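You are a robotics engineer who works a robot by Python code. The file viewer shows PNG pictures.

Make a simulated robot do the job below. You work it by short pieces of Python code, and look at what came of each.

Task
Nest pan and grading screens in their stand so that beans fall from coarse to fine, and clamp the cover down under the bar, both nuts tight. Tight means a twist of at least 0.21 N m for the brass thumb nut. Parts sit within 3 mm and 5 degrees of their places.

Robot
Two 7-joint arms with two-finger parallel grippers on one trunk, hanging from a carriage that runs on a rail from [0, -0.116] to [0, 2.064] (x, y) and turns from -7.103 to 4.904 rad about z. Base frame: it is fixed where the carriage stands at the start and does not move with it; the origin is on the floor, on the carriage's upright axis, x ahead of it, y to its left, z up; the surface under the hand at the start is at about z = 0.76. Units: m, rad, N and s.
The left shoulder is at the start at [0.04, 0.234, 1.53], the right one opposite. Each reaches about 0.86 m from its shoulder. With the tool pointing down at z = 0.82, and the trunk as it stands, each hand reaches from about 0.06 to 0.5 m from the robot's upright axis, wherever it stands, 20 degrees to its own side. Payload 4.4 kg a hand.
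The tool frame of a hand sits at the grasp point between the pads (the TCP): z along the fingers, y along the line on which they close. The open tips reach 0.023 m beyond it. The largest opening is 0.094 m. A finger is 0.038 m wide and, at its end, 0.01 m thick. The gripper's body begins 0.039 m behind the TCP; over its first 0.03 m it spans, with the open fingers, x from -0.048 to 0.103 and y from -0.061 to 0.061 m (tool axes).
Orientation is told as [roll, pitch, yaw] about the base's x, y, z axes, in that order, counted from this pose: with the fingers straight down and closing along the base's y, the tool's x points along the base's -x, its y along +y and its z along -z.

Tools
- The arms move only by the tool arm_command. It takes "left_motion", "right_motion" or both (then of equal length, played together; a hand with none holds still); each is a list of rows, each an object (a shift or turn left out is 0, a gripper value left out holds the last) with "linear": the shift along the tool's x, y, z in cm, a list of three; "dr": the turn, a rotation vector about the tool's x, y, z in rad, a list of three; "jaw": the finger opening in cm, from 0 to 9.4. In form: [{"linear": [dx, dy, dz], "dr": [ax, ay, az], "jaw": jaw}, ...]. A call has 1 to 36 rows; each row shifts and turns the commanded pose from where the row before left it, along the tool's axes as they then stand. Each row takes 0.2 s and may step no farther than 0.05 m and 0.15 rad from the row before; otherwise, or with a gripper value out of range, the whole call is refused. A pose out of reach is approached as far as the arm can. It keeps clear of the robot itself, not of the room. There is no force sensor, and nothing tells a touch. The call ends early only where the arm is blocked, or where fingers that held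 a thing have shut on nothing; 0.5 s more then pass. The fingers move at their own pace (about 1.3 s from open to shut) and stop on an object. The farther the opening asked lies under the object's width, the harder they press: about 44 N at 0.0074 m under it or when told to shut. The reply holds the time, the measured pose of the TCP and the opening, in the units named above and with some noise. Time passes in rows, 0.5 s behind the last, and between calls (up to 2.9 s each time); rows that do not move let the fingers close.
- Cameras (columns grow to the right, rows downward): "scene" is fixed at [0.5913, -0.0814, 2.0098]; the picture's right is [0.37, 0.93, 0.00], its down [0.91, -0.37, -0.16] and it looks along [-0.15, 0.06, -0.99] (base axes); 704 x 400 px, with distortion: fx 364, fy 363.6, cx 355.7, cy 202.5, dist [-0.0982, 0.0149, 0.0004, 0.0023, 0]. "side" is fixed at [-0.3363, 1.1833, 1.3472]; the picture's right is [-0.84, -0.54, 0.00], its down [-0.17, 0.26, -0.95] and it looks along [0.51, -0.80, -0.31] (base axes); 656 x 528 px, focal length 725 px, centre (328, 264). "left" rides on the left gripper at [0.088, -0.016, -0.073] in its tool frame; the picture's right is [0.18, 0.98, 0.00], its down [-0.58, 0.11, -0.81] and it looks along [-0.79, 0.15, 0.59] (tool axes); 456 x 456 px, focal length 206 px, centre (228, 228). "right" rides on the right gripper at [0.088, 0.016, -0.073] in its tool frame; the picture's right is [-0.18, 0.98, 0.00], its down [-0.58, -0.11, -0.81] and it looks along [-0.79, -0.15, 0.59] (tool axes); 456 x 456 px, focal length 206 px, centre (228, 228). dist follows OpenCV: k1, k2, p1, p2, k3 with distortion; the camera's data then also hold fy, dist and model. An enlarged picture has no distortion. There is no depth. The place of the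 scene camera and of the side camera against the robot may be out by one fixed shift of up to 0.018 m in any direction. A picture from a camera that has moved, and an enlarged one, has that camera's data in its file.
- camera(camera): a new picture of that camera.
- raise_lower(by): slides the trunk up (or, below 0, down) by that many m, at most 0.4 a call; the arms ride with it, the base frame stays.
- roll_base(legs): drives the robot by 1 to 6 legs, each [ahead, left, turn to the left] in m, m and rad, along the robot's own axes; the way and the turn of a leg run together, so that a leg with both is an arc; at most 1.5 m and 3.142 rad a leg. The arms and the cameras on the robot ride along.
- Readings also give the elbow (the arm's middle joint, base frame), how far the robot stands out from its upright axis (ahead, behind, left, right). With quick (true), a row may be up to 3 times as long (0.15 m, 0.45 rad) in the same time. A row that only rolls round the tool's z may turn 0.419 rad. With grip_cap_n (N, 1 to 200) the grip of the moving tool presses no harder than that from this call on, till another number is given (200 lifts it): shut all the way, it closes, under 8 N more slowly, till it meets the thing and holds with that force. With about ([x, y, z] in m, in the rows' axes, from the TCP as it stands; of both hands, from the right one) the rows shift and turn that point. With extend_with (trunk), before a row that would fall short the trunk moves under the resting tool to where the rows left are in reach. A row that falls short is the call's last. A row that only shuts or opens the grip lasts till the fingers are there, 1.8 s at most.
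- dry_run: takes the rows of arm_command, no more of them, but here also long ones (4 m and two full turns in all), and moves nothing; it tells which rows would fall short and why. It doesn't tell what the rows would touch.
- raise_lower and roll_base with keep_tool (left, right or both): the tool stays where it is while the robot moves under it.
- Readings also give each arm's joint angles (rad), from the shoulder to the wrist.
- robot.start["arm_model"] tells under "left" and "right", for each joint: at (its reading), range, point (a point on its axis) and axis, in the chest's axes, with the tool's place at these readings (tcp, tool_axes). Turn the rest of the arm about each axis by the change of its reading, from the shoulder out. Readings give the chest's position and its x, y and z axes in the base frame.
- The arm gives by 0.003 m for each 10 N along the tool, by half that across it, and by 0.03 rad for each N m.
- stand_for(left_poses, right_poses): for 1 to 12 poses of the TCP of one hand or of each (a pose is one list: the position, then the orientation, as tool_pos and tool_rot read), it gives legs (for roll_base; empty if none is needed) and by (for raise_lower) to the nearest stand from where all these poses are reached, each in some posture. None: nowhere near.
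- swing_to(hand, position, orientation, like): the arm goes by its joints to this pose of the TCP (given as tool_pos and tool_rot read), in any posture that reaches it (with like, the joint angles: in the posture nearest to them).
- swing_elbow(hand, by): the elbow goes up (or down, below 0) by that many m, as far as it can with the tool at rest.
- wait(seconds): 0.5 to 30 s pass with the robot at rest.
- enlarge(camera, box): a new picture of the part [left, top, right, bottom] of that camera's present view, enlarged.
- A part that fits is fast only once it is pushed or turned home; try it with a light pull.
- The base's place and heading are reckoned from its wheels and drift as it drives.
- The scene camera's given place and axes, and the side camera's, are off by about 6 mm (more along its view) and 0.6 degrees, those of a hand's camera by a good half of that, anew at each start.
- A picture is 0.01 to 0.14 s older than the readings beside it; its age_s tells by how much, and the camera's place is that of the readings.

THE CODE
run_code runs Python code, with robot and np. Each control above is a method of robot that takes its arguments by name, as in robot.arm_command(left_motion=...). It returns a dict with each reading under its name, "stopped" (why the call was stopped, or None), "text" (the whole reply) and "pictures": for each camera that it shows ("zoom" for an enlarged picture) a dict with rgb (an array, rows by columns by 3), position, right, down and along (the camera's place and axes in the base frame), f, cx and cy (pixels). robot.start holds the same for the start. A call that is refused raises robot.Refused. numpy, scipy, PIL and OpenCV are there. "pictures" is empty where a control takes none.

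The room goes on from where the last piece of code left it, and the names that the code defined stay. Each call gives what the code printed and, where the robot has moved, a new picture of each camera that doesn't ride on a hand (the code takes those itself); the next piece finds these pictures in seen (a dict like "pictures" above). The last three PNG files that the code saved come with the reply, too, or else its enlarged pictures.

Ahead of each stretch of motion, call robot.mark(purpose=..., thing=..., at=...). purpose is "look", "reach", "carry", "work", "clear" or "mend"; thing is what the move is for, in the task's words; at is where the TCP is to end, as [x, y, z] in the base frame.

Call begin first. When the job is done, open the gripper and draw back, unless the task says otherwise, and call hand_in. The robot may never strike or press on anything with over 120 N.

Request:
begin()

```text
The code runs in /workdir/runs/start0.
time_s: 0.0
left_tool_pos: [0.5257, 0.2263, 1.2229]
left_tool_rot: [0.0, 0.0, -0.001]
left_grip_width: 0.0941
left_joint angles: [0.784, 0.611, -0.826, 1.712, 0.965, -1.833, 0.777]
left_elbow: [0.2822, 0.433, 1.3176]
right_tool_pos: [0.5794, -0.231, 1.1811]
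right_tool_rot: [-0.001, 0.002, 0.001]
right_grip_width: 0.094
right_joint angles: [0.588, 0.108, -0.15, 1.428, 0.19, -1.993, 0.145]
right_elbow: [0.2699, -0.2704, 1.2368]
trunk travel left (down, up): [-0.667, 0.103]
robot x, y, heading: [0.0003, -0.0025, -0.004]
stands out: [0.627, 0.094, 0.515, 0.329]
chest position: [-0.0006, -0.0006, 1.5307]
chest axes: [[1.0, 0.0, 0.0], [0.0, 1.0, 0.0], [0.0, 0.0, 1.0]]
at 0 s; pictures: scene, side
```

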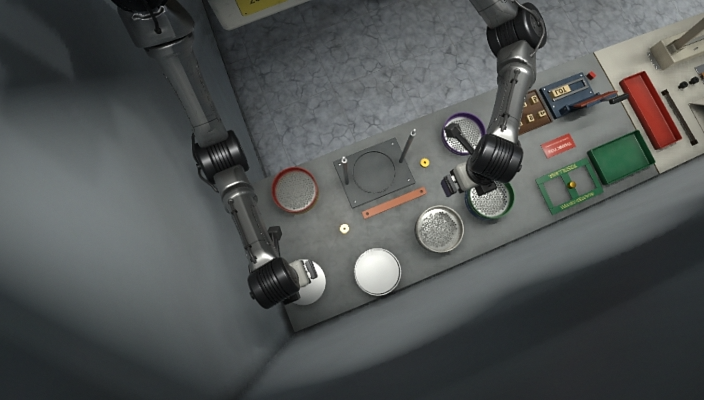

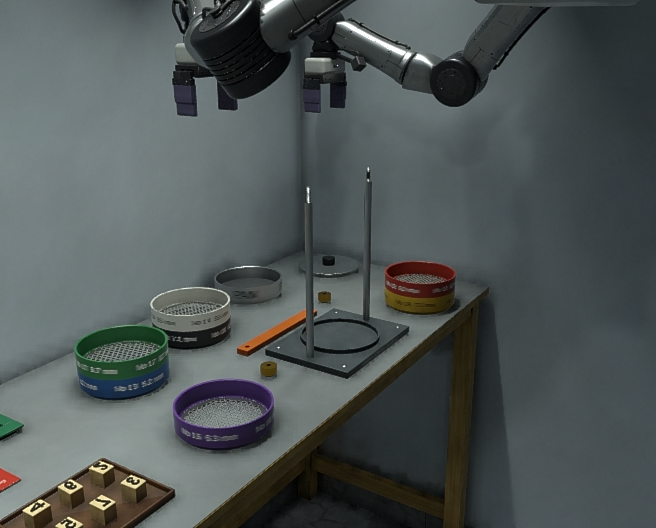

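```python
print(robot.start.keys())
print(robot.start['text'])
print(robot.start['arm_model'])
for k,v in robot.start['pictures'].items():
    print(k,{a:b for a,b in v.items() if a!='rgb'})
r=robot.enlarge(camera='side',box=[60,270,290,460])
print(r['text'])
print({a:b for a,b in r['pictures']['zoom'].items() if a!='rgb'}, r['pictures']['zoom']['rgb'].shape)
r=robot.enlarge(camera='side',box=[280,230,480,390])
r=robot.enlarge(camera='scene',box=[260,100,530,320])
```

```text
dict_keys(['stopped', 'text', 'time_s', 'left_tool_pos', 'left_tool_rot', 'left_grip_width', 'left_joint angles', 'left_elbow', 'right_tool_pos', 'right_tool_rot', 'right_grip_width', 'right_joint angles', 'right_elbow', 'trunk travel left (down, up)', 'robot x, y, heading', 'stands out', 'chest position', 'chest axes', 'pictures', 'arm_model'])
time_s: 0.0
left_tool_pos: [0.5257, 0.2263, 1.2229]
left_tool_rot: [0.0, 0.0, -0.001]
left_grip_width: 0.0941
left_joint angles: [0.784, 0.611, -0.826, 1.712, 0.965, -1.833, 0.777]
left_elbow: [0.2822, 0.433, 1.3176]
right_tool_pos: [0.5794, -0.231, 1.1811]
right_tool_rot: [-0.001, 0.002, 0.001]
right_grip_width: 0.094
right_joint angles: [0.588, 0.108, -0.15, 1.428, 0.19, -1.993, 0.145]
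right_elbow: [0.2699, -0.2704, 1.2368]
trunk travel left (down, up): [-0.667, 0.103]
robot x, y, heading: [0.0003, -0.0025, -0.004]
stands out: [0.627, 0.094, 0.515, 0.329]
chest position: [-0.0006, -0.0006, 1.5307]
chest axes: [[1.0, 0.0, 0.0], [0.0, 1.0, 0.0], [0.0, 0.0, 1.0]]
{'left': {'at': [0.78313, 0.61156, -0.82606, 1.71182, 0.96604, -1.8326, 0.77632], 'range': [[-1.15192, 2.96706], [-0.40143, 2.56563], [-2.56563, 2.56563], [0.03491, 2.51327], [-2.86234, 2.86234], [-2.00713, 2.00713], [-3.00197, 3.00197]], 'point': [[0.04, 0.1614, 0.0], [0.04, 0.2344, 0.0], [0.1049, 0.2989, -0.0652], [0.2806, 0.4306, -0.2117], [0.3737, 0.3752, -0.2019], [0.5263, 0.2254, -0.1446], [0.5263, 0.2254, -0.1996]], 'axis': [[0.0, -1.0, 0.0], [0.7087, 0.0, 0.7055], [-0.5776, -0.5742, 0.5803], [-0.2465, -0.555, -0.7945], [-0.6892, 0.6767, -0.2588], [-0.7006, -0.7135, 0.0001], [0.0001, 0.0, 1.0]], 'slides': [False, False, False, False, False, False, False], 'tcp': [0.5263, 0.2254, -0.3066], 'tool_axes': [[-1.0, 0.0, 0.0001], [0.0, 1.0, 0.0], [-0.0001, 0.0, -1.0]]}, 'right': {'at': [0.58765, 0.10786, -0.1508, 1.42698, 0.18954, -1.99386, 0.14573], 'range': [[-1.15192, 2.96706], [-0.40143, 2.56563], [-2.56563, 2.56563], [0.03491, 2.51327], [-2.86234, 2.86234], [-2.00713, 2.00713], [-3.00197, 3.00197]], 'point': [[0.04, -0.1614, 0.0], [0.04, -0.2343, 0.0], [0.1019, -0.2464, -0.0929], [0.2724, -0.27, -0.2931], [0.3797, -0.2602, -0.2783], [0.5794, -0.2309, -0.1875], [0.5794, -0.2309, -0.2425]], 'axis': [[0.0, -1.0, 0.0], [-0.8322, 0.0, -0.5545], [0.5512, -0.1077, -0.8274], [0.0661, -0.9829, 0.1719], [0.9021, 0.1325, 0.4106], [0.1452, -0.9894, 0.0001], [0.0, -0.0001, -1.0]], 'slides': [False, False, False, False, False, False, False], 'tcp': [0.5794, -0.2309, -0.3495], 'tool_axes': [[-1.0, -0.0001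, 0.0], [-0.0001, 1.0, -0.0001], [0.0, -0.0001, -1.0]]}}
scene {'position': array([ 0.5913, -0.0814,  2.0098]), 'right': array([0.3744, 0.9273, 0.    ]), 'down': array([ 0.9149, -0.3694, -0.1627]), 'along': array([-0.1509,  0.0609, -0.9867]), 'f': 364.0, 'cx': 355.7, 'cy': 202.5, 'fy': 363.6, 'dist': array([-0.0982,  0.0149,  0.0004,  0.0023,  0.    ]), 'model': 'radial', 'age_s': 0.112}
right {'position': array([ 0.4915, -0.2144,  1.2541]), 'right': array([ 0.1846,  0.9828, -0.0013]), 'down': array([ 0.5804, -0.1079,  0.8072]), 'along': array([ 0.7931, -0.1497, -0.5903]), 'f': 205.9, 'cx': 228.0, 'cy': 228.0, 'age_s': 0.117}
left {'position': array([0.4374, 0.2083, 1.2972]), 'right': array([-0.1838,  0.983 , -0.0017]), 'down': array([0.5827, 0.1104, 0.8051]), 'along': array([ 0.7917,  0.147 , -0.5931]), 'f': 205.9, 'cx': 228.0, 'cy': 228.0, 'age_s': 0.115}
side {'position': array([-0.3363,  1.1833,  1.3472]), 'right': array([-0.8443, -0.5358,  0.    ]), 'down': array([-0.1664,  0.2622, -0.9506]), 'along': array([ 0.5093, -0.8026, -0.3105]), 'f': 725.3, 'cx': 328.0, 'cy': 264.0, 'age_s': 0.123}
2.78 times; it has an f, cx and cy of its own
{'position': array([-0.3363,  1.1833,  1.3472]), 'right': array([-0.8443, -0.5358,  0.    ]), 'down': array([-0.1664,  0.2622, -0.9506]), 'along': array([ 0.5093, -0.8026, -0.3105]), 'f': 2015.7, 'cx': 753.2, 'cy': -16.7, 'age_s': 0.123} (528, 656, 3)
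at 0 s; pictures: 002_zoom.png, 003_zoom.png, 004_zoom.png
```

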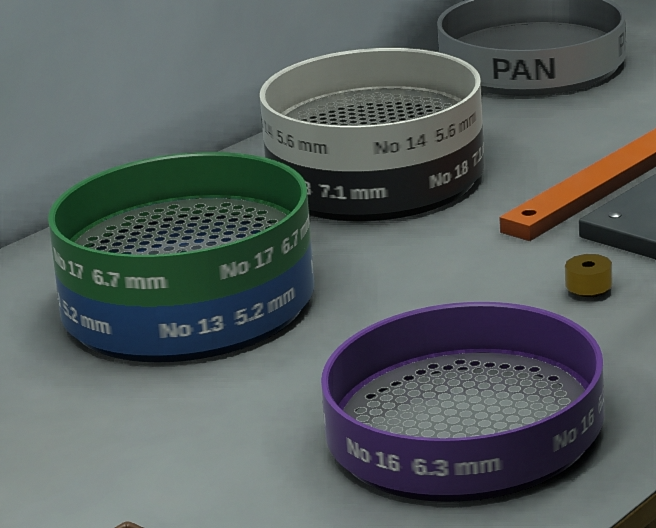

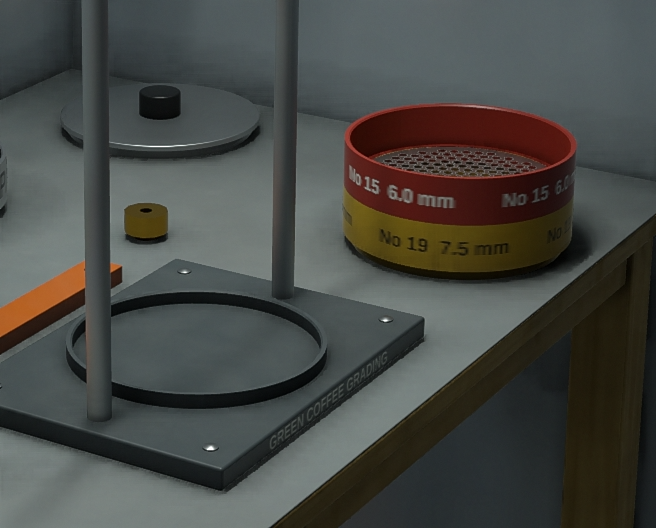

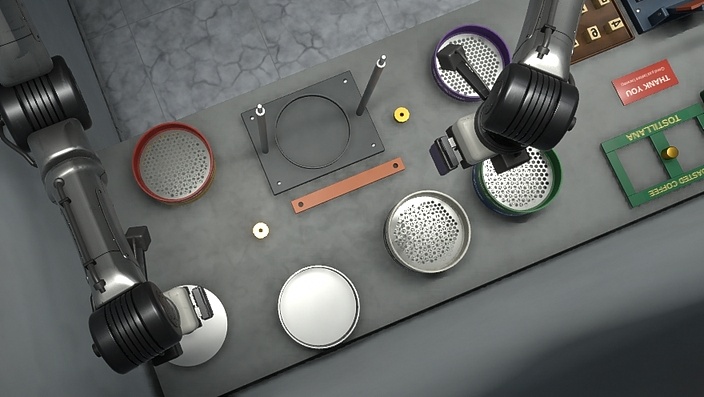

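```python
from PIL import Image
import cv2
P={}
def save(p,name):
    Image.fromarray(p['rgb']).save(name+'.png')
def cam(c,name=None):
    r=robot.camera(camera=c); p=r['pictures'][c]
    if name: P[name]=p; save(p,name)
    return p
def zoom(c,box,name=None):
    r=robot.enlarge(camera=c,box=[int(b) for b in box]); p=r['pictures']['zoom']
    if name: P[name]=p; save(p,name)
    return p
zoom('left',[0,0,456,456],'L0'); zoom('right',[0,0,456,456],'R0')
zoom('side',[285,155,395,243],'Stop')
print(P['L0']['rgb'].shape)
```

```text
(456, 456, 3)
at 0 s; pictures: L0.png, R0.png, Stop.png
```

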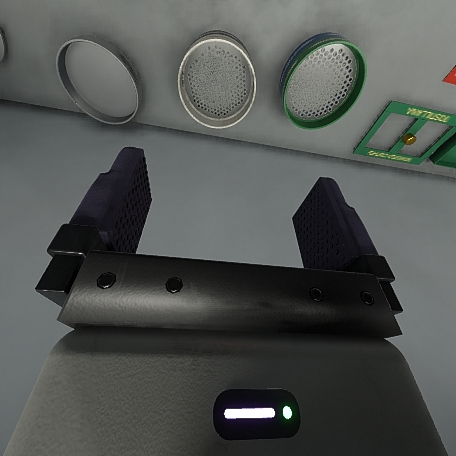

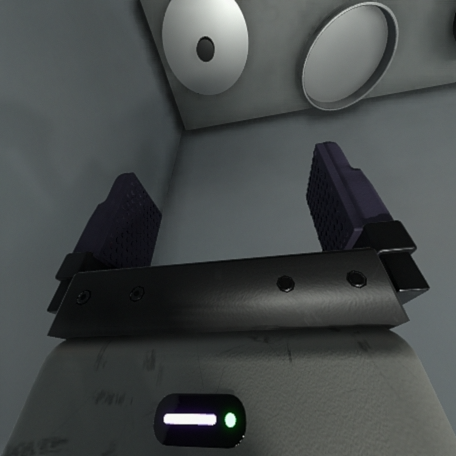

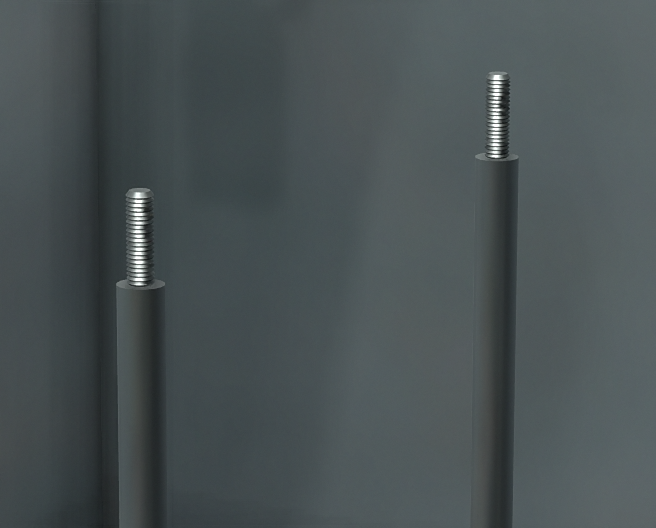

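```python
zoom('scene',[325,118,445,186],'A1'); zoom('scene',[325,172,445,240],'A2'); zoom('side',[230,285,340,385],'S1')
```

```text
at 0 s; pictures: A1.png, A2.png, S1.png
```

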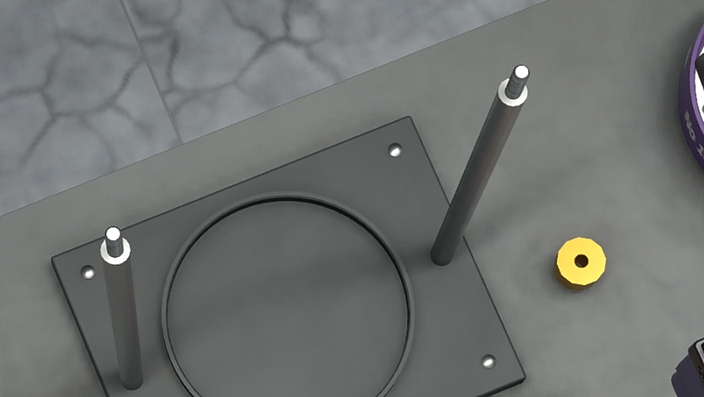

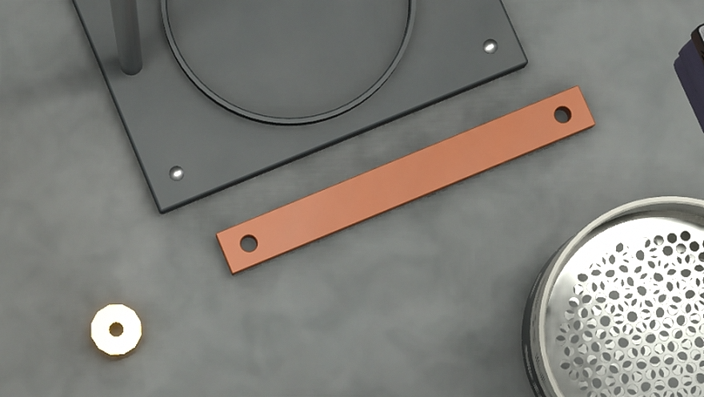

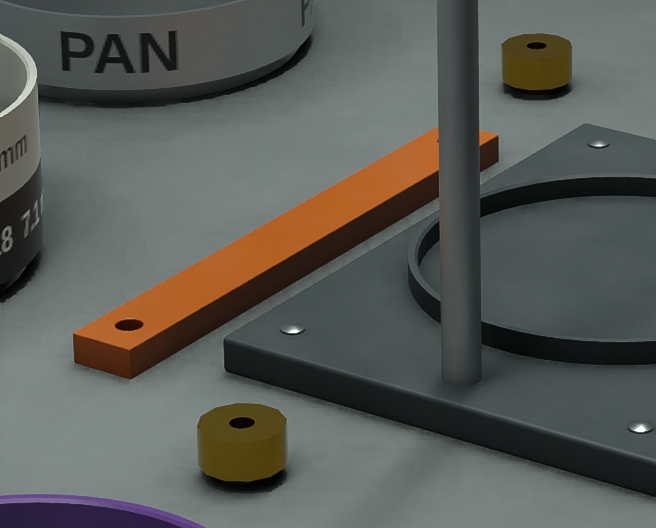

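```python
zoom('side',[205,240,315,328],'S2'); zoom('side',[280,230,390,318],'S3'); zoom('side',[365,245,475,333],'S4')
```

```text
at 0 s; pictures: S2.png, S3.png, S4.png
```

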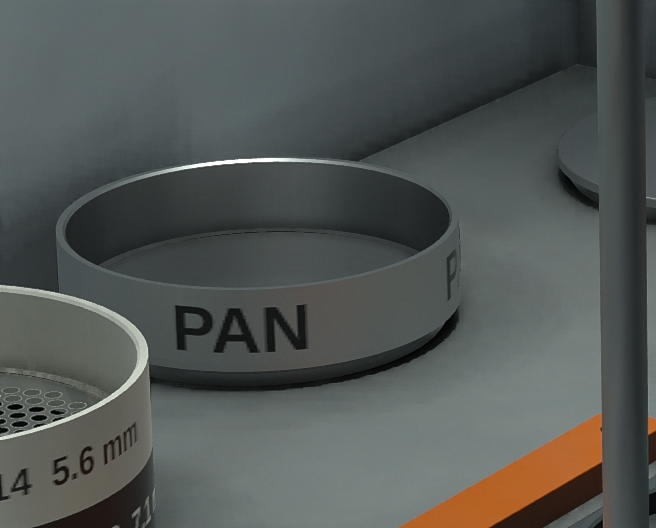

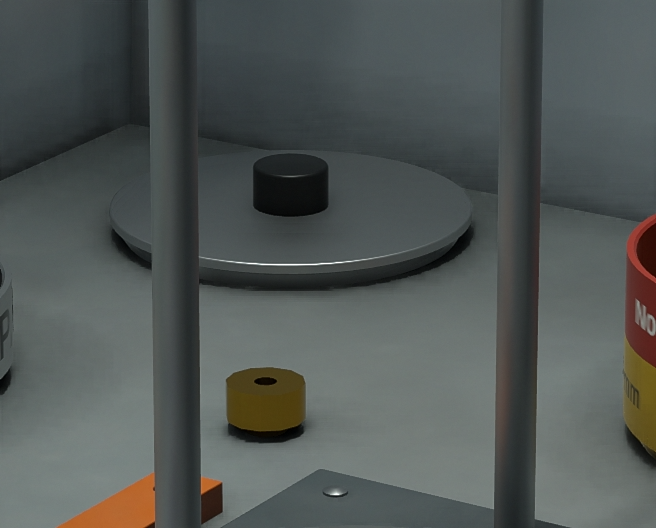

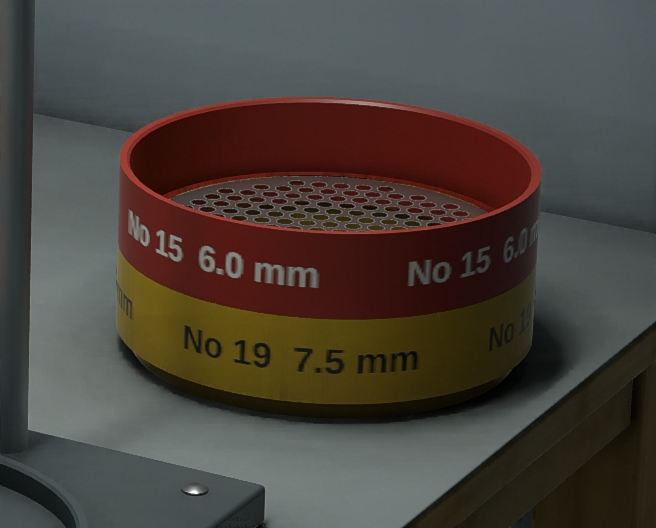

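```python
def ray(p,u,v):
    d=p['along']+p['right']*(u-p['cx'])/p['f']+p['down']*(v-p['cy'])/p.get('fy',p['f'])
    return np.array(p['position'],float),d/np.linalg.norm(d)
def proj(p,X):
    X=np.atleast_2d(X)-p['position']
    z=X@p['along']
    return np.stack([p['cx']+p['f']*(X@p['right'])/z,p['cy']+p.get('fy',p['f'])*(X@p['down'])/z],-1)
def onz(p,u,v,z):
    o,d=ray(p,u,v); return o+d*(z-o[2])/d[2]
def tri(obs):
    A=np.zeros((3,3));b=np.zeros(3);rs=[]
    for n,u,v in obs:
        o,d=ray(P[n] if isinstance(n,str) else n,u,v);M=np.eye(3)-np.outer(d,d);A+=M;b+=M@o;rs.append((o,M))
    X=np.linalg.solve(A,b)
    return X,[np.linalg.norm(M@(X-o)) for o,M in rs]
np.set_printoptions(precision=4,suppress=True)
print({a:b for a,b in P['A1'].items() if a!='rgb'})
F={'studL':[('A1',521.5,72),('Stop',139.5,190)],
'studR':[('A1',113,233),('Stop',498.5,73)],
'shL':[('A1',512.5,92),('Stop',140.5,285)],
'shR':[('A1',116,250),('Stop',496.5,157)],
'nutL':[('A1',581.5,261),('S1',242,422.5)],
'nutR':[('A2',116,329.5),('S1',536.5,45.5)],
'barL':[('A2',563,114.5),('S1',129,324.5)],
'scrFL':[('A1',488.5,361.5),('S1',292.5,329.5)],
'scrNL':[('A1',394.5,150),('S1',640.5,427)],
'scrFR':[('A2',177,173),('S1',598,144)],
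'scrNR':[('A1',87.5,272),('S4',194.5,490)],
'barc1':[('A2',595.5,124),('S1',73.5,334)],
'barc2':[('A2',578.5,86),('S1',131.5,348.5)],
'barc3':[('A2',217,234),('S1',498.5,135)],
}
for k,o in F.items():
    X,e=tri(o);print(k,X,np.array(e))
zoom('side',[160,40,270,128],'SL'); zoom('side',[270,35,380,123],'SR'); zoom('scene',[415,148,535,216],'AL')
```

```text
{'position': array([ 0.5913, -0.0814,  2.0098]), 'right': array([0.3744, 0.9273, 0.    ]), 'down': array([ 0.9149, -0.3694, -0.1627]), 'along': array([-0.1509,  0.0609, -0.9867]), 'f': 2094.5, 'cx': 181.6, 'cy': 491.8, 'age_s': 0.112}
studL [0.3296 0.1932 1.0938] [0.001 0.001]
studR [ 0.3297 -0.0094  1.0951] [0.0002 0.0002]
shL [0.3293 0.1935 1.0666] [0.0011 0.0011]
shR [ 0.3299 -0.0091  1.068 ] [0.0004 0.0004]
nutL [0.3644 0.2705 0.7877] [0.0006 0.0006]
nutR [ 0.4724 -0.075   0.79  ] [0.0009 0.0009]
barL [0.4532 0.219  0.7814] [0.0004 0.0004]
scrFL [0.3995 0.1948 0.7833] [0.0004 0.0004]
scrNL [0.2569 0.1943 0.7828] [0.0007 0.0007]
scrFR [ 0.3998 -0.0073  0.7845] [0.0005 0.0005]
scrNR [ 0.2574 -0.0083  0.7838] [0.0005 0.0005]
barc1 [0.4656 0.2347 0.7807] [0.0004 0.0004]
barc2 [0.4405 0.2342 0.7812] [0. 0.]
barc3 [0.4416 0.0008 0.7821] [0.0009 0.0009]
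at 0 s; pictures: SL.png, SR.png, AL.png
```

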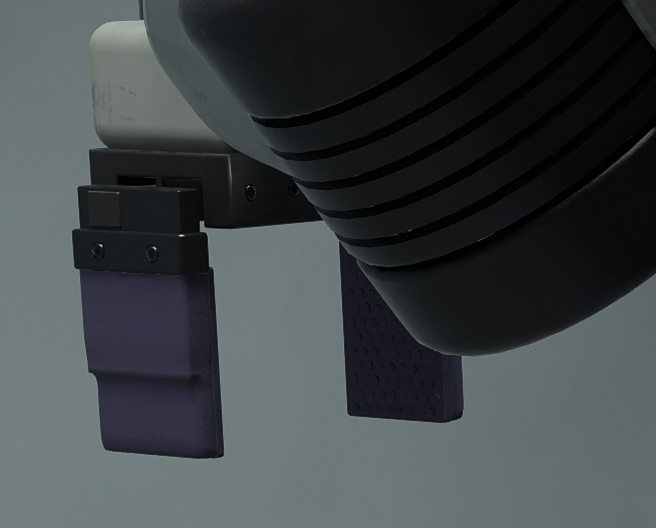

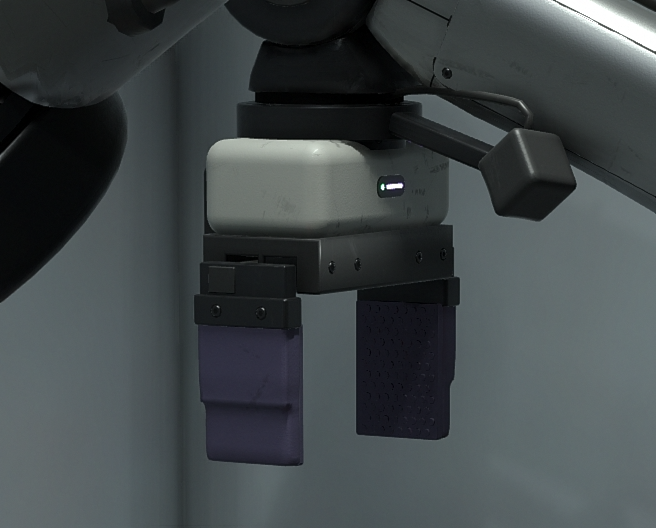

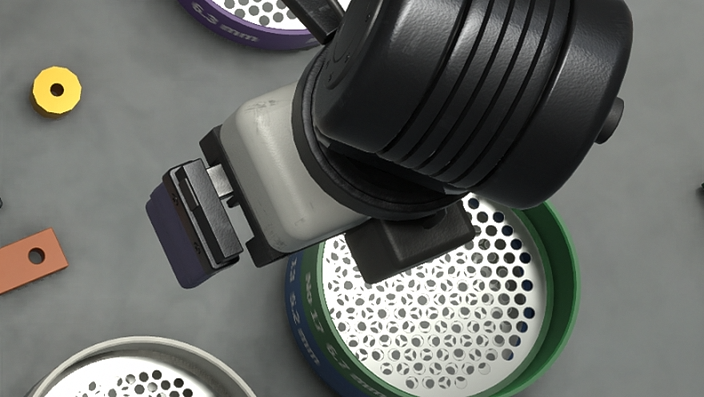

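```python
from scipy.spatial.transform import Rotation as Rot
R0=np.diag([-1.,1,-1])
def Rtool(rpy): return Rot.from_euler('xyz',rpy).as_matrix()@R0
def rpy_of(R): return Rot.from_matrix(R@R0.T).as_euler('xyz')
S=robot.start
zoom('scene',[255,235,375,303],'AR')
for h,names in (('left',['SL','AL','L0']),('right',['SR','AR','R0'])):
    pos=np.array(S[h+'_tool_pos']);R=Rtool(S[h+'_tool_rot'])
    for n in names:
        print(h,n)
        for y in (-0.057,-0.047,0.047,0.057):
            print(y,[proj(P[n],pos+R@np.array([x,y,0.023]))[0].round(1) for x in (-0.019,0.019)])
zoom('left',[40,20,270,250],'L1');zoom('right',[150,0,410,260],'R1')
```

```text
left SL
-0.057 [array([339.1, 436.7]), array([436.7, 444.4])]
-0.047 [array([317.1, 439.9]), array([415. , 447.7])]
0.047 [array([ 96.8, 471.6]), array([197.3, 480.4])]
0.057 [array([ 71.8, 475.2]), array([172.6, 484.1])]
left AL
-0.057 [array([203.7, 308.9]), array([164.5, 222. ])]
-0.047 [array([226.6, 299.6]), array([187.3, 212.9])]
0.047 [array([440.4, 213.3]), array([399.9, 127.8])]
0.057 [array([463. , 204.1]), array([422.3, 118.8])]
left L0
-0.057 [array([140.9, 197.7]), array([129.9, 146.5])]
-0.047 [array([156.5, 199.7]), array([149.9, 149.7])]
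0.047 [array([287.9, 216.4]), array([314.5, 176.2])]
0.057 [array([300.5, 218. ]), array([329.8, 178.6])]
right SR
-0.057 [array([343.8, 455.7]), array([425.6, 461.2])]
-0.047 [array([330.2, 458.1]), array([412.3, 463.6])]
0.047 [array([196.2, 481.6]), array([280.5, 487.7])]
0.057 [array([181.2, 484.3]), array([265.8, 490.4])]
right AR
-0.057 [array([114.8, 369.7]), array([ 82.5, 279.3])]
-0.047 [array([138.4, 360. ]), array([105.9, 269.7])]
0.047 [array([358.5, 269.6]), array([324.8, 180.5])]
0.057 [array([381.7, 260. ]), array([347.9, 171.1])]
right R0
-0.057 [array([157.1, 217.9]), array([127.8, 178.4])]
-0.047 [array([169.8, 216.3]), array([143.3, 175.9])]
0.047 [array([302.8, 199.6]), array([310.3, 149.2])]
0.057 [array([318.6, 197.7]), array([330.7, 145.9])]
at 0 s; pictures: AR.png, L1.png, R1.png
```

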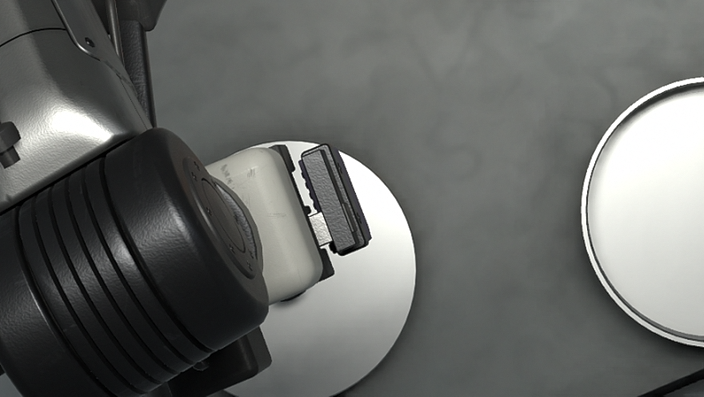

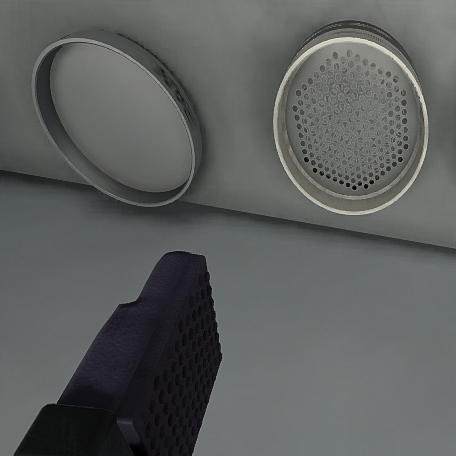

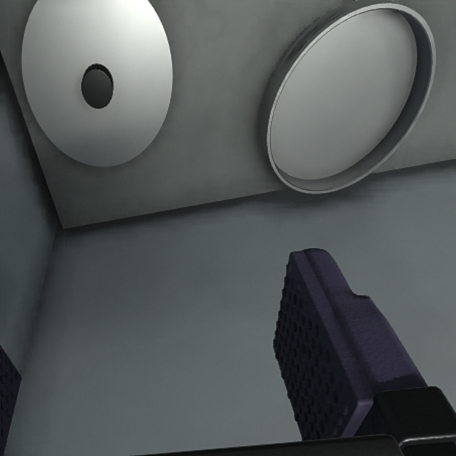

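```python
def zc(c,u,v,name,w=None):
    if c=='scene': w=w or 120; h=w*400/704
    elif c=='side': w=w or 110; h=w*528/656
    else: w=w or 120; h=w
    W,H={'scene':(704,400),'side':(656,528)}.get(c,(456,456))
    l=int(np.clip(u-w/2,0,W-w)); t=int(np.clip(v-h/2,0,H-h))
    return zoom(c,[l,t,l+w,t+round(h)],name)
zc('scene',377,271,'Apan');zc('scene',440,229,'Awhite');zc('scene',295,190,'Ared');zc('scene',490,197,'Agreen');zc('scene',463,134,'Apurple');zc('scene',375,172,'Aring')
zc('side',190,316,'Swhite');zc('side',122,362,'Sgreen');zc('side',224,414,'Spurple');zc('side',338,338,'Sring')
zc('left',97,82,'Lpan');zc('left',217,80,'Lwhite');zc('left',322,80,'Lgreen');zc('right',350,58,'Rpan');zc('right',205,50,'Rcover')
def sheet(names,out,cols=2):
    ims=[P[n]['rgb'] if isinstance(n,str) else n for n in names]
    h=max(i.shape[0] for i in ims);w=max(i.shape[1] for i in ims)
    rows=(len(ims)+cols-1)//cols
    o=np.zeros((rows*h,cols*w,3),np.uint8)
    for k,i in enumerate(ims): o[(k//cols)*h:(k//cols)*h+i.shape[0],(k%cols)*w:(k%cols)*w+i.shape[1]]=i
    Image.fromarray(o).save(out+'.png')
zoom('scene',[420,80,640,240],'Afree')
sheet(['Apan','Awhite','Ared','Agreen','Apurple','Aring'],'sh1');sheet(['Swhite','Sgreen','Spurple','Sring'],'sh2')
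r=robot.dry_run(right_motion=[{'linear':[5,20,38],'dr':[0,0,-1.57]}]);print(r)
```

```text
{'stopped': None, 'text': 'right hand would fall short: row 1 (row 1: the arm is stretched; short by 0.114 m and 0.401 rad; the last pose is in reach with the trunk moved by -0.2 m; with extend_with the robot looks for a place from which the rows are in reach)', 'right hand would fall short': 'row 1 (row 1: the arm is stretched; short by 0.114 m and 0.401 rad; the last pose is in reach with the trunk moved by -0.2 m; with extend_with the robot looks for a place from which the rows are in reach)', 'pictures': {}}
at 0 s; pictures: scene, side, Afree.png, sh1.png, sh2.png
```

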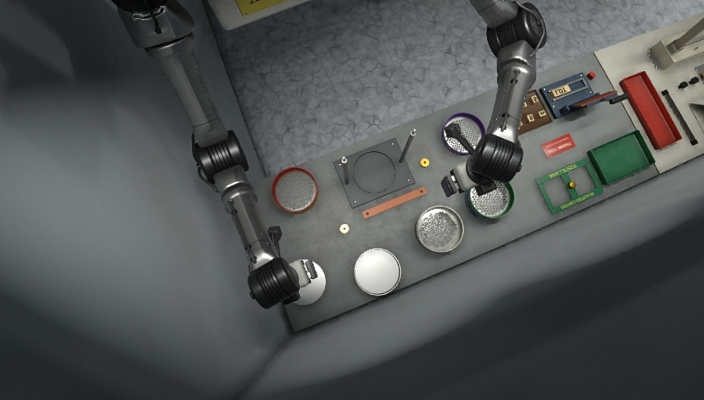

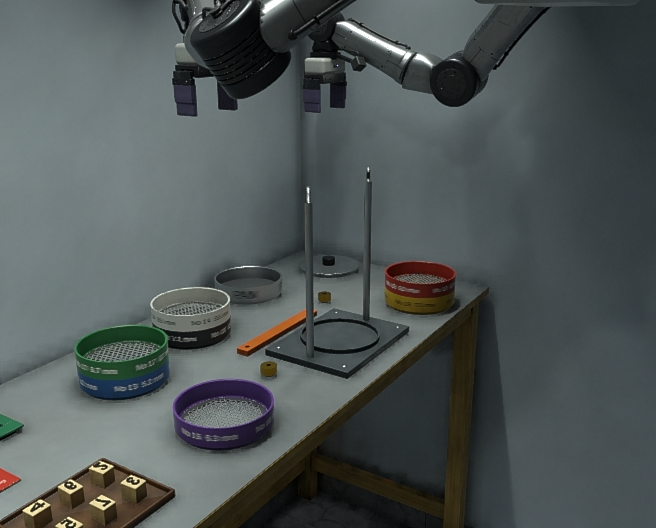

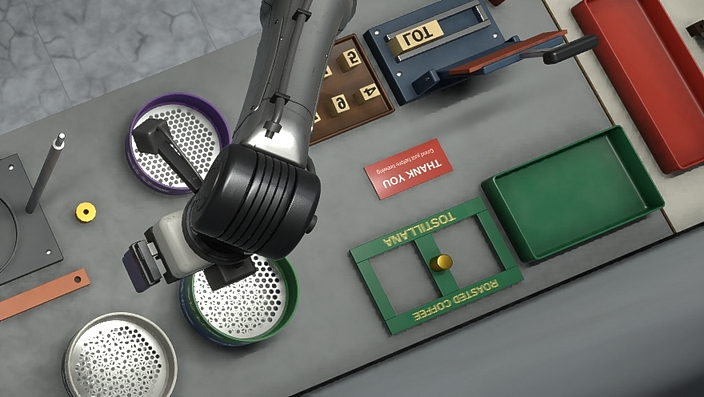

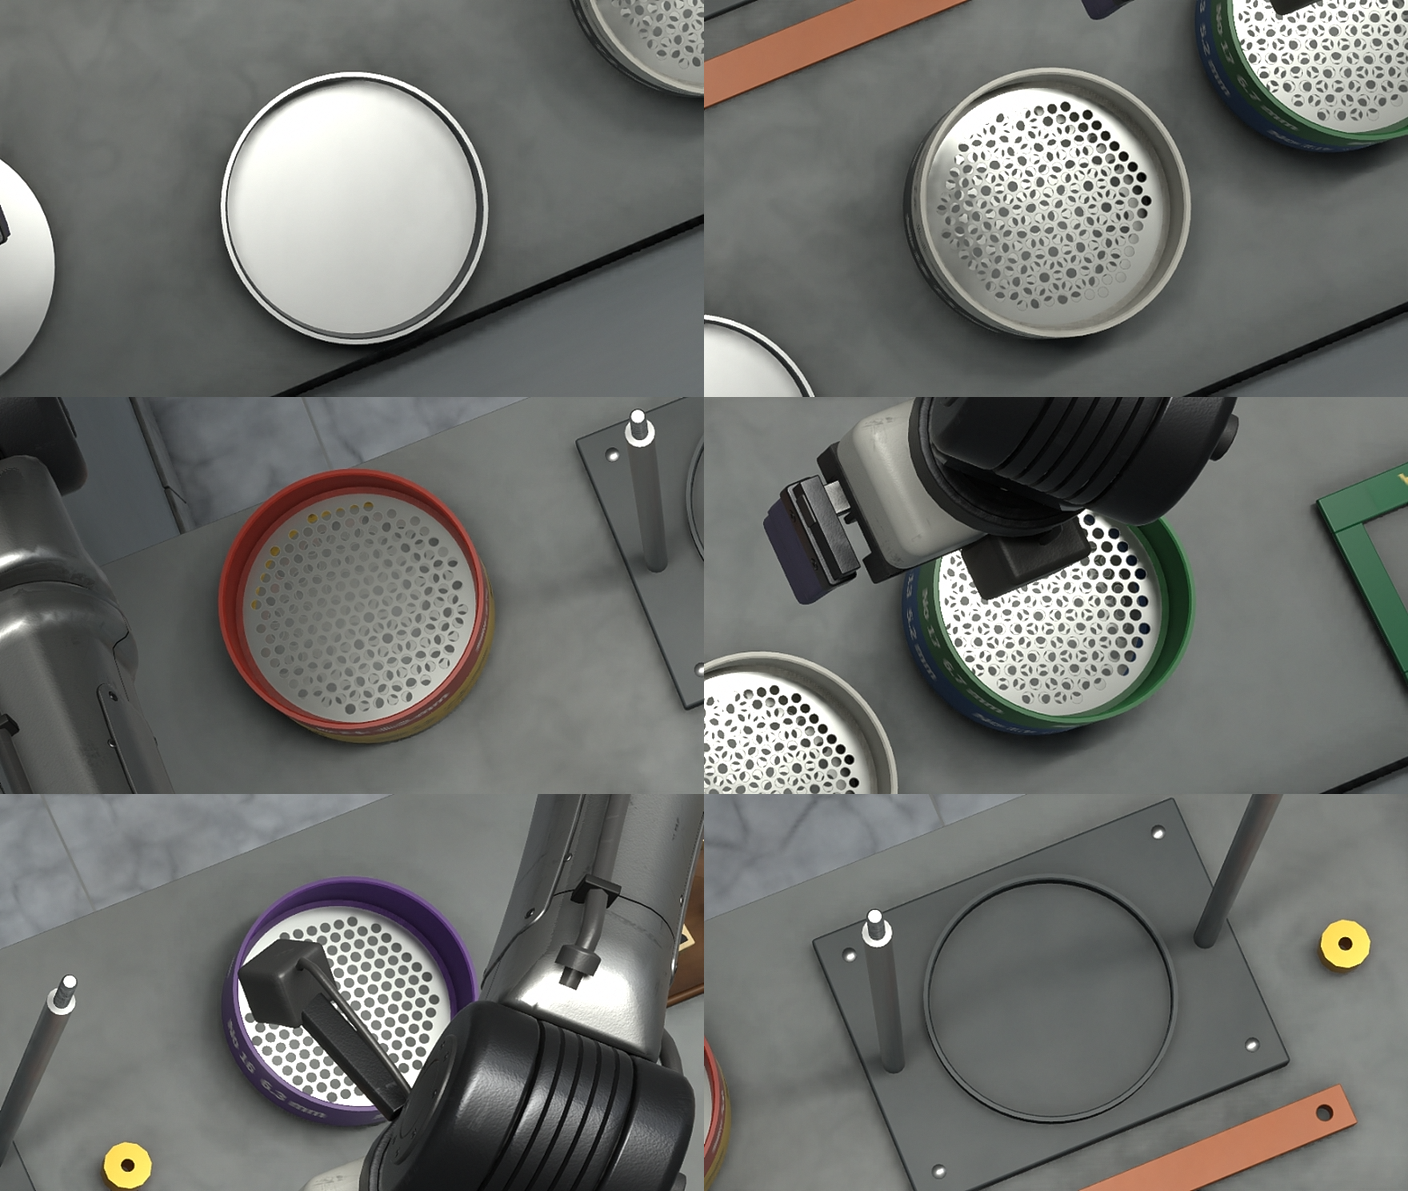

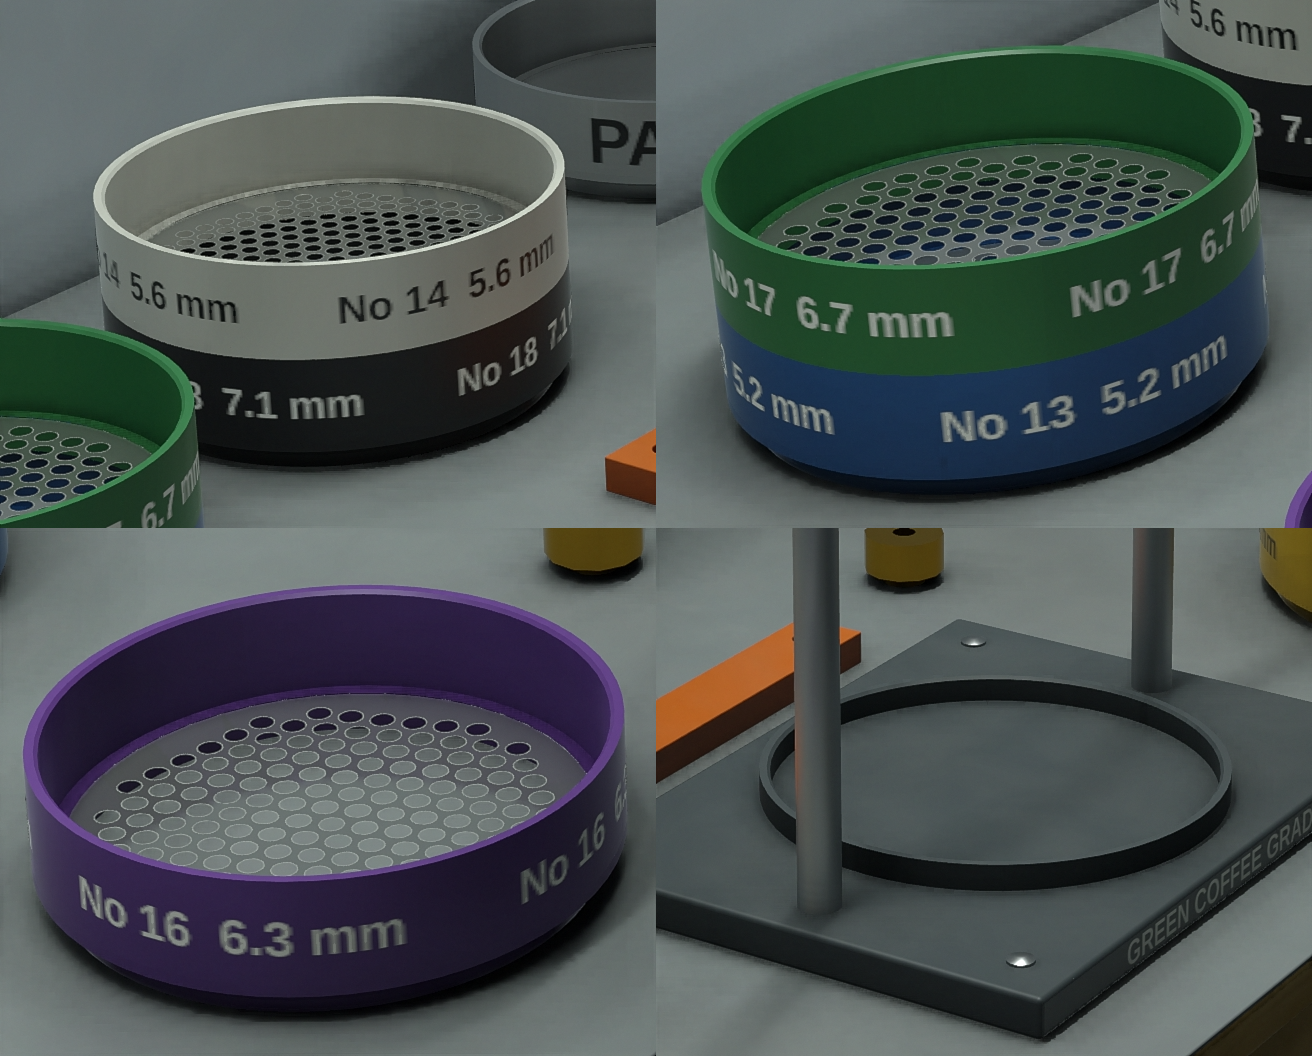

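```python
from scipy.optimize import least_squares
from scipy.ndimage import map_coordinates, gaussian_filter
def circ(c,r,n=180,nrm=None):
    t=np.linspace(0,2*np.pi,n,endpoint=False)
    X=np.stack([r*np.cos(t),r*np.sin(t),0*t],1)
    if nrm is not None: X=Rot.from_rotvec([nrm[0],nrm[1],0]).apply(X)
    return X+np.asarray(c)
def cdist(p,c,r,pts,nrm=None):
    q=proj(p,circ(c,r,240,nrm)); pts=np.asarray(pts,float)
    i=np.argmin(((pts[:,None]-q[None])**2).sum(-1),1)
    t=q[(i+1)%240]-q[i-1]; t/=np.linalg.norm(t,axis=1)[:,None]
    d=pts-q[i]; return d[:,0]*t[:,1]-d[:,1]*t[:,0]
def snap(p,c,r,w=2.5,n=120,nrm=None,thr=5):
    q=proj(p,circ(c,r,n,nrm)); t=np.roll(q,-1,0)-np.roll(q,1,0); t/=np.linalg.norm(t,axis=1)[:,None]
    nn=np.stack([t[:,1],-t[:,0]],1); im=gaussian_filter(p['rgb'].astype(float),(0.7,0.7,0)); s=np.arange(-w,w+.01,.25); out=[]
    H,W=im.shape[:2]
    for a,b in zip(q,nn):
        if not(5<a[0]<W-5 and 5<a[1]<H-5): continue
        def smp(o):
            X=a+np.outer(s+o,b)-0.5
            return np.stack([map_coordinates(im[...,k],[X[:,1],X[:,0]],order=1) for k in range(3)],1)
        g=np.linalg.norm(smp(.5)-smp(-.5),axis=1); i=g.argmax()
        if g[i]>thr and 0<i<len(s)-1: out.append(a+s[i]*b)
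    return np.array(out)
def draw(p,circles=(),pts=(),sc=1):
    im=cv2.resize(p['rgb'],None,fx=sc,fy=sc,interpolation=cv2.INTER_CUBIC).copy()
    for cc in circles:
        for u,v in proj(p,circ(cc[0],cc[1],90,cc[2] if len(cc)>2 else None))*sc:
            if abs(u)<5000 and abs(v)<5000: cv2.circle(im,(int(u),int(v)),1,(0,255,255),-1)
    for X in pts:
        u,v=proj(p,X)[0]*sc
        if abs(u)<5000 and abs(v)<5000: cv2.drawMarker(im,(int(u),int(v)),(255,0,255),cv2.MARKER_CROSS,8,1)
    return im
C0={'pan':{'Apan':[(221,207),(488,207),(355,72),(355,344)],'S2':[(56,228),(460,216),(265,157),(250,288)]},
'white':{'Awhite':[(217,202),(487,202),(352,68),(352,337)],'Swhite':[(93,199),(565,162),(370,96),(290,265)]},
'red':{'Ared':[(219,200),(486,204),(352,72),(352,333)],'S4':[(120,158),(541,173),(315,97),(345,233)]},
'green':{'Agreen':[(224,200),(491,198),(357,329)],'Sgreen':[(45,192),(599,122),(385,44),(260,269)]},
'purple':{'Apurple':[(230,200),(356,83),(356,322)],'Spurple':[(23,225),(624,185),(360,57),(290,353)]},
'ring':{'Aring':[(219,204),(473,204),(346,81),(346,328)],'Sring':[(103,243),(576,237),(340,151),(345,337)]}}
CF={}
for k,o in C0.items():
    n0=list(o)[0]; m=np.mean(o[n0],0); c=onz(P[n0],*m,0.82)
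    f=lambda x,o:np.concatenate([cdist(P[n],x[:3],x[3],pts) for n,pts in o.items()])
    x=least_squares(f,[*c,0.075],args=(o,),x_scale=0.001,diff_step=None).x
    o2={n:snap(P[n],x[:3],x[3],w=3) for n in o}
    s=least_squares(f,x,args=(o2,),x_scale=0.001,loss='soft_l1',f_scale=.5)
    CF[k]=s.x; print(k,x,s.x,np.std(s.fun),[len(v) for v in o2.values()])
print('knob',tri([('S3',290.5,165),('R1',97,88)]))
```

```text
pan [ 0.6455 -0.0275  0.8115  0.0757] [ 0.6462 -0.0271  0.8114  0.0754] 1.0949946883910855 [120, 96]
white [0.5956 0.2134 0.8414 0.076 ] [0.5954 0.2131 0.8417 0.0757] 1.0349511689105493 [120, 118]
red [ 0.294  -0.1808  0.8424  0.076 ] [ 0.2932 -0.1817  0.8422  0.0762] 1.5159337208834818 [55, 86]
green [0.5626 0.4185 0.8392 0.0766] [0.5635 0.4182 0.8386 0.0764] 1.2494670359396598 [45, 106]
purple [0.3223 0.4401 0.807  0.0764] [0.3226 0.4401 0.8068 0.0763] 1.184196707923344 [75, 119]
ring [0.3286 0.0929 0.7908 0.0758] [0.3286 0.0932 0.7911 0.0754] 1.1468189675601757 [67, 88]
knob (array([ 0.5863, -0.2726,  0.8016]), [np.float64(0.0006490921079887924), np.float64(0.000649092107988919)])
at 0 s; pictures: none, as the robot has not moved
```

```python
pf=zoom('scene',[0,0,704,400],'Afull'); print(pf['f'],pf['cx'],pf['cy'])
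sp=S['pictures']['scene']
def und(u,v):
    K=np.array([[sp['f'],0,sp['cx']],[0,sp['fy'],sp['cy']],[0,0,1]])
    return cv2.undistortPoints(np.array([[[u,v]]],float),K,np.array(sp['dist']),P=K)[0,0]
for uv in [(215,35),(265,178)]: print('wallbase',onz(sp,*und(*uv),0.008))
for uv in [(295,332),(252,184),(660,176),(595,52)]: print('table',onz(sp,*und(*uv),0.77))
for k,uv in dict(st1=(348,250),st2=(391,337),card1=(362,167),card2=(379,200),tray=(313,144),tray2=(394,110)).items(): print(k,onz(P['Afree'],*uv,0.775))
sd=S['pictures']['side']
for uv in [(103,459),(175,490),(21,479),(23,424)]: print('side',onz(sd,*uv,0.78))
o,d=ray(sd,302,200);print('corner',[o+d*t for t in (2.0,2.1,2.2)])
zoom('scene',[130,0,350,200],'Awall');zoom('side',[400,0,656,206],'Strunk')
```

```text
314.9 357.5 201.3
wallbase [-1.0393 -0.3803  0.008 ]
wallbase [-0.0389 -0.3831  0.008 ]
table [ 0.7295 -0.3544  0.77  ]
table [ 0.2039 -0.3184  0.77  ]
table [0.7333 1.0862 0.77  ]
table [0.1953 1.0942 0.77  ]
st1 [0.5629 0.6143 0.775 ]
st2 [0.7045 0.614  0.775 ]
card1 [0.4545 0.6925 0.775 ]
card2 [0.5108 0.6929 0.775 ]
tray [0.3935 0.6395 0.775 ]
tray2 [0.3909 0.7798 0.775 ]
side [0.3916 0.6163 0.78  ]
side [0.2579 0.615  0.78  ]
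side [0.4464 0.7063 0.78  ]
side [0.5661 0.6169 0.78  ]
corner [array([ 0.7672, -0.4225,  0.896 ]), array([ 0.8224, -0.5028,  0.8734]), array([ 0.8776, -0.5831,  0.8509])]
at 0 s; pictures: Afull.png, Awall.png, Strunk.png
```

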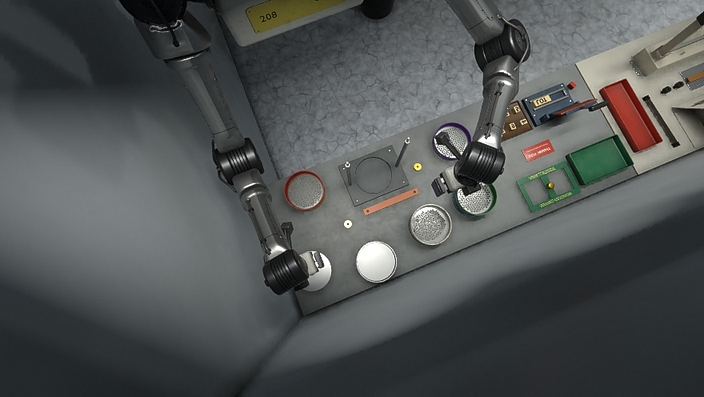

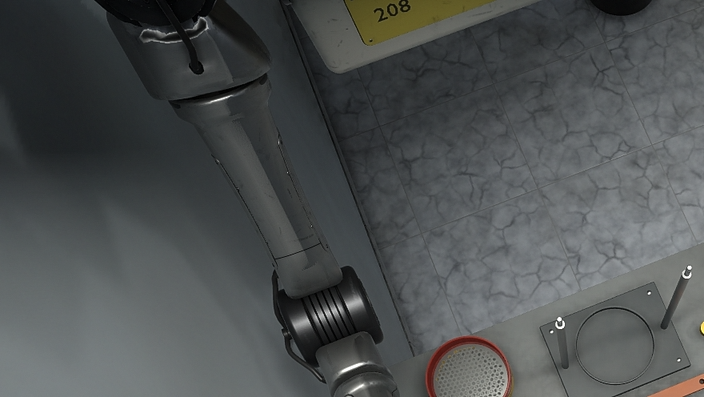

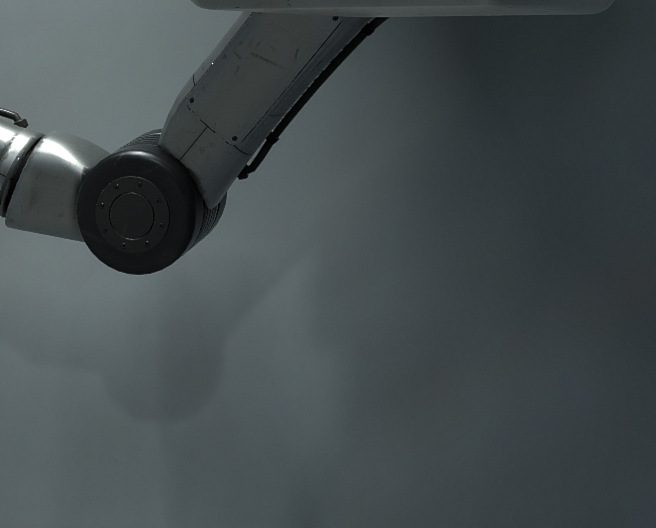

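```python
CAL={c:np.zeros(6) for c in ('scene','side','left','right')}
CAL['scene'][:3]=0
def which(n): return {'A':'scene','S':'side','L':'left','R':'right'}[n[0]]
def cal(n,K=None):
    p=P[n]; k=(K or CAL)[which(n)]
    A=np.stack([p['right'],p['down'],p['along']],1); U,_,Vt=np.linalg.svd(A);A=U@Vt
    B=A@Rot.from_rotvec(k[3:]).as_matrix(); q=dict(p)
    q['position']=p['position']+A@k[:3]; q['right'],q['down'],q['along']=B.T
    return q
def fp(h,x,y,z=0.023,s=S): return np.array(s[h+'_tool_pos'])+Rtool(s[h+'_tool_rot'])@np.array([x,y,z])
KN=[('SL',fp('left',-.019,-.048),(348,416)),('SL',fp('left',.019,-.048),(446,423)),('SL',fp('left',.019,.048),(224,457)),('SL',fp('left',-.019,.057),(101,451)),
('SR',fp('right',-.019,-.048),(357,436)),('SR',fp('right',.019,-.048),(437,440.5)),('SR',fp('right',.019,.048),(303,464.5)),('SR',fp('right',-.019,.057),(206,461)),
('AL',fp('left',-.019,-.057),(184,291)),('AL',fp('left',.019,-.057),(144,204))]
CO={k:{n:snap(P[n],CF[k][:3],0.076,w=2.5) for n in C0[k]} for k in C0}
CO['pan']['L1']=[(31.5,80),(78,38),(196,160),(148,207)];CO['white']['L1']=[(273,122),(345,38),(428.5,130),(354,215)]
CO['pan']['R1']=[(266.5,140),(385,3),(436,57),(315,193.5)];CO['green']['L0']=[(283,97),(335,38),(367,70),(313,129.5)]
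cams=list(CAL);ck=list(CO);fk=list(F)
def unpack(x):
    K={c:x[6*i:6*i+6] for i,c in enumerate(cams)};j=24
    Cc={k:x[j+3*i:j+3*i+3] for i,k in enumerate(ck)};j+=3*len(ck)
    Fp={k:x[j+3*i:j+3*i+3] for i,k in enumerate(fk)};j+=3*len(fk)
    return K,Cc,Fp,x[j],x[j+1:j+4]
def res(x):
    K,Cc,Fp,r,sh=unpack(x);out=[];Q={}
    def g(n):
        if n not in Q:Q[n]=cal(n,K)
        return Q[n]
    for n,X,uv in KN: out+=list((proj(g(n),X)[0]-uv)/3)
    for k in ck:
        for n,pts in CO[k].items(): out+=list(cdist(g(n),Cc[k],r,pts)*np.sqrt(4/len(pts))/1.0)
    for k in fk:
        for n,u,v in F[k]: out+=list((proj(g(n),Fp[k])[0]-(u,v))/1.0)
    for n in ('A1','S1'): out+=list((g(n)['position']-P[n]['position']-sh)/0.005)+list(K[which(n)][3:]/0.007)
    for c in ('left','right'): out+=list(K[c][:3]/0.002)+list(K[c][3:]/0.004)
    out+=list(sh/0.01)
    z=lambda k:(Cc[k] if k in Cc else Fp[k])[2]
    for a,b in [('pan','purple'),('white','red'),('white','green'),('nutL','nutR'),('scrFL','scrNR'),('scrFR','scrNL')]: out.append((z(a)-z(b))/0.0003)
    out+=list(((Fp['studL']+Fp['studR'])/2-Cc['ring'])[:2]/0.0003)
    return np.array(out)
sh=np.array([.009,.005,-.008])
x0=np.concatenate([np.zeros(24)]+[CF[k][:3]+sh for k in ck]+[tri(F[k])[0]+sh for k in fk]+[[.076],sh])
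s=least_squares(res,x0,x_scale=0.001,max_nfev=30)
K,Cc,Fp,RO,sh=unpack(s.x);CAL.update(K)
print(s.cost,RO,sh);[print(k,v) for d in (K,Cc,Fp) for k,v in d.items()]
sheet([draw(cal('Lpan'),[(Cc['pan'],RO)]),draw(cal('Lwhite'),[(Cc['white'],RO)]),draw(cal('Lgreen'),[(Cc['green'],RO)]),draw(cal('Rpan'),[(Cc['pan'],RO)])],'o1')
dz=lambda c,d:np.array(c)+[0,0,d]
sheet([draw(cal('S2'),[(Cc['pan'],RO),(dz(Cc['pan'],-.032),RO),(dz(Cc['pan'],-.040),RO-.006)]),draw(cal('S4'),[(dz(Cc['red'],-d),RO) for d in (0,.032,.064)]),draw(cal('Spurple'),[(Cc['purple'],RO),(dz(Cc['purple'],-.032),RO-.003)]),draw(cal('Sring'),[(Cc['ring'],RO),(dz(Cc['ring'],-.008),RO)])],'o2')
```

```text
77.41512671597451 0.07649030491417186 [0.0037 0.0054 0.0034]
scene [ 0.0097  0.006  -0.006  -0.0016 -0.0037 -0.0011]
side [-0.0016 -0.0008 -0.0064 -0.0067 -0.0045 -0.0002]
left [ 0.0001 -0.0023  0.0032  0.0007 -0.0026  0.0052]
right [ 0.0024 -0.      0.0019 -0.0019  0.0016  0.0023]
pan [ 0.6572 -0.0248  0.7989]
white [0.6055 0.2177 0.831 ]
red [ 0.3004 -0.1814  0.8309]
green [0.5715 0.4249 0.8302]
purple [0.3286 0.4458 0.7986]
ring [0.3358 0.0964 0.7812]
studL [0.3358 0.1986 1.0871]
studR [ 0.3362 -0.0059  1.0872]
shL [0.3358 0.1987 1.0597]
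shR [ 0.3365 -0.0059  1.0599]
nutL [0.3717 0.2754 0.7781]
nutR [ 0.4813 -0.0733  0.778 ]
barL [0.4613 0.2237 0.7711]
scrFL [0.4071 0.1992 0.7731]
scrNL [0.2632 0.1984 0.7732]
scrFR [ 0.4077 -0.0049  0.7732]
scrNR [ 0.2638 -0.0061  0.7731]
barc1 [0.4738 0.2395 0.7705]
barc2 [0.4483 0.2389 0.7711]
barc3 [0.4499 0.0033 0.7706]
at 0 s; pictures: o1.png, o2.png
```

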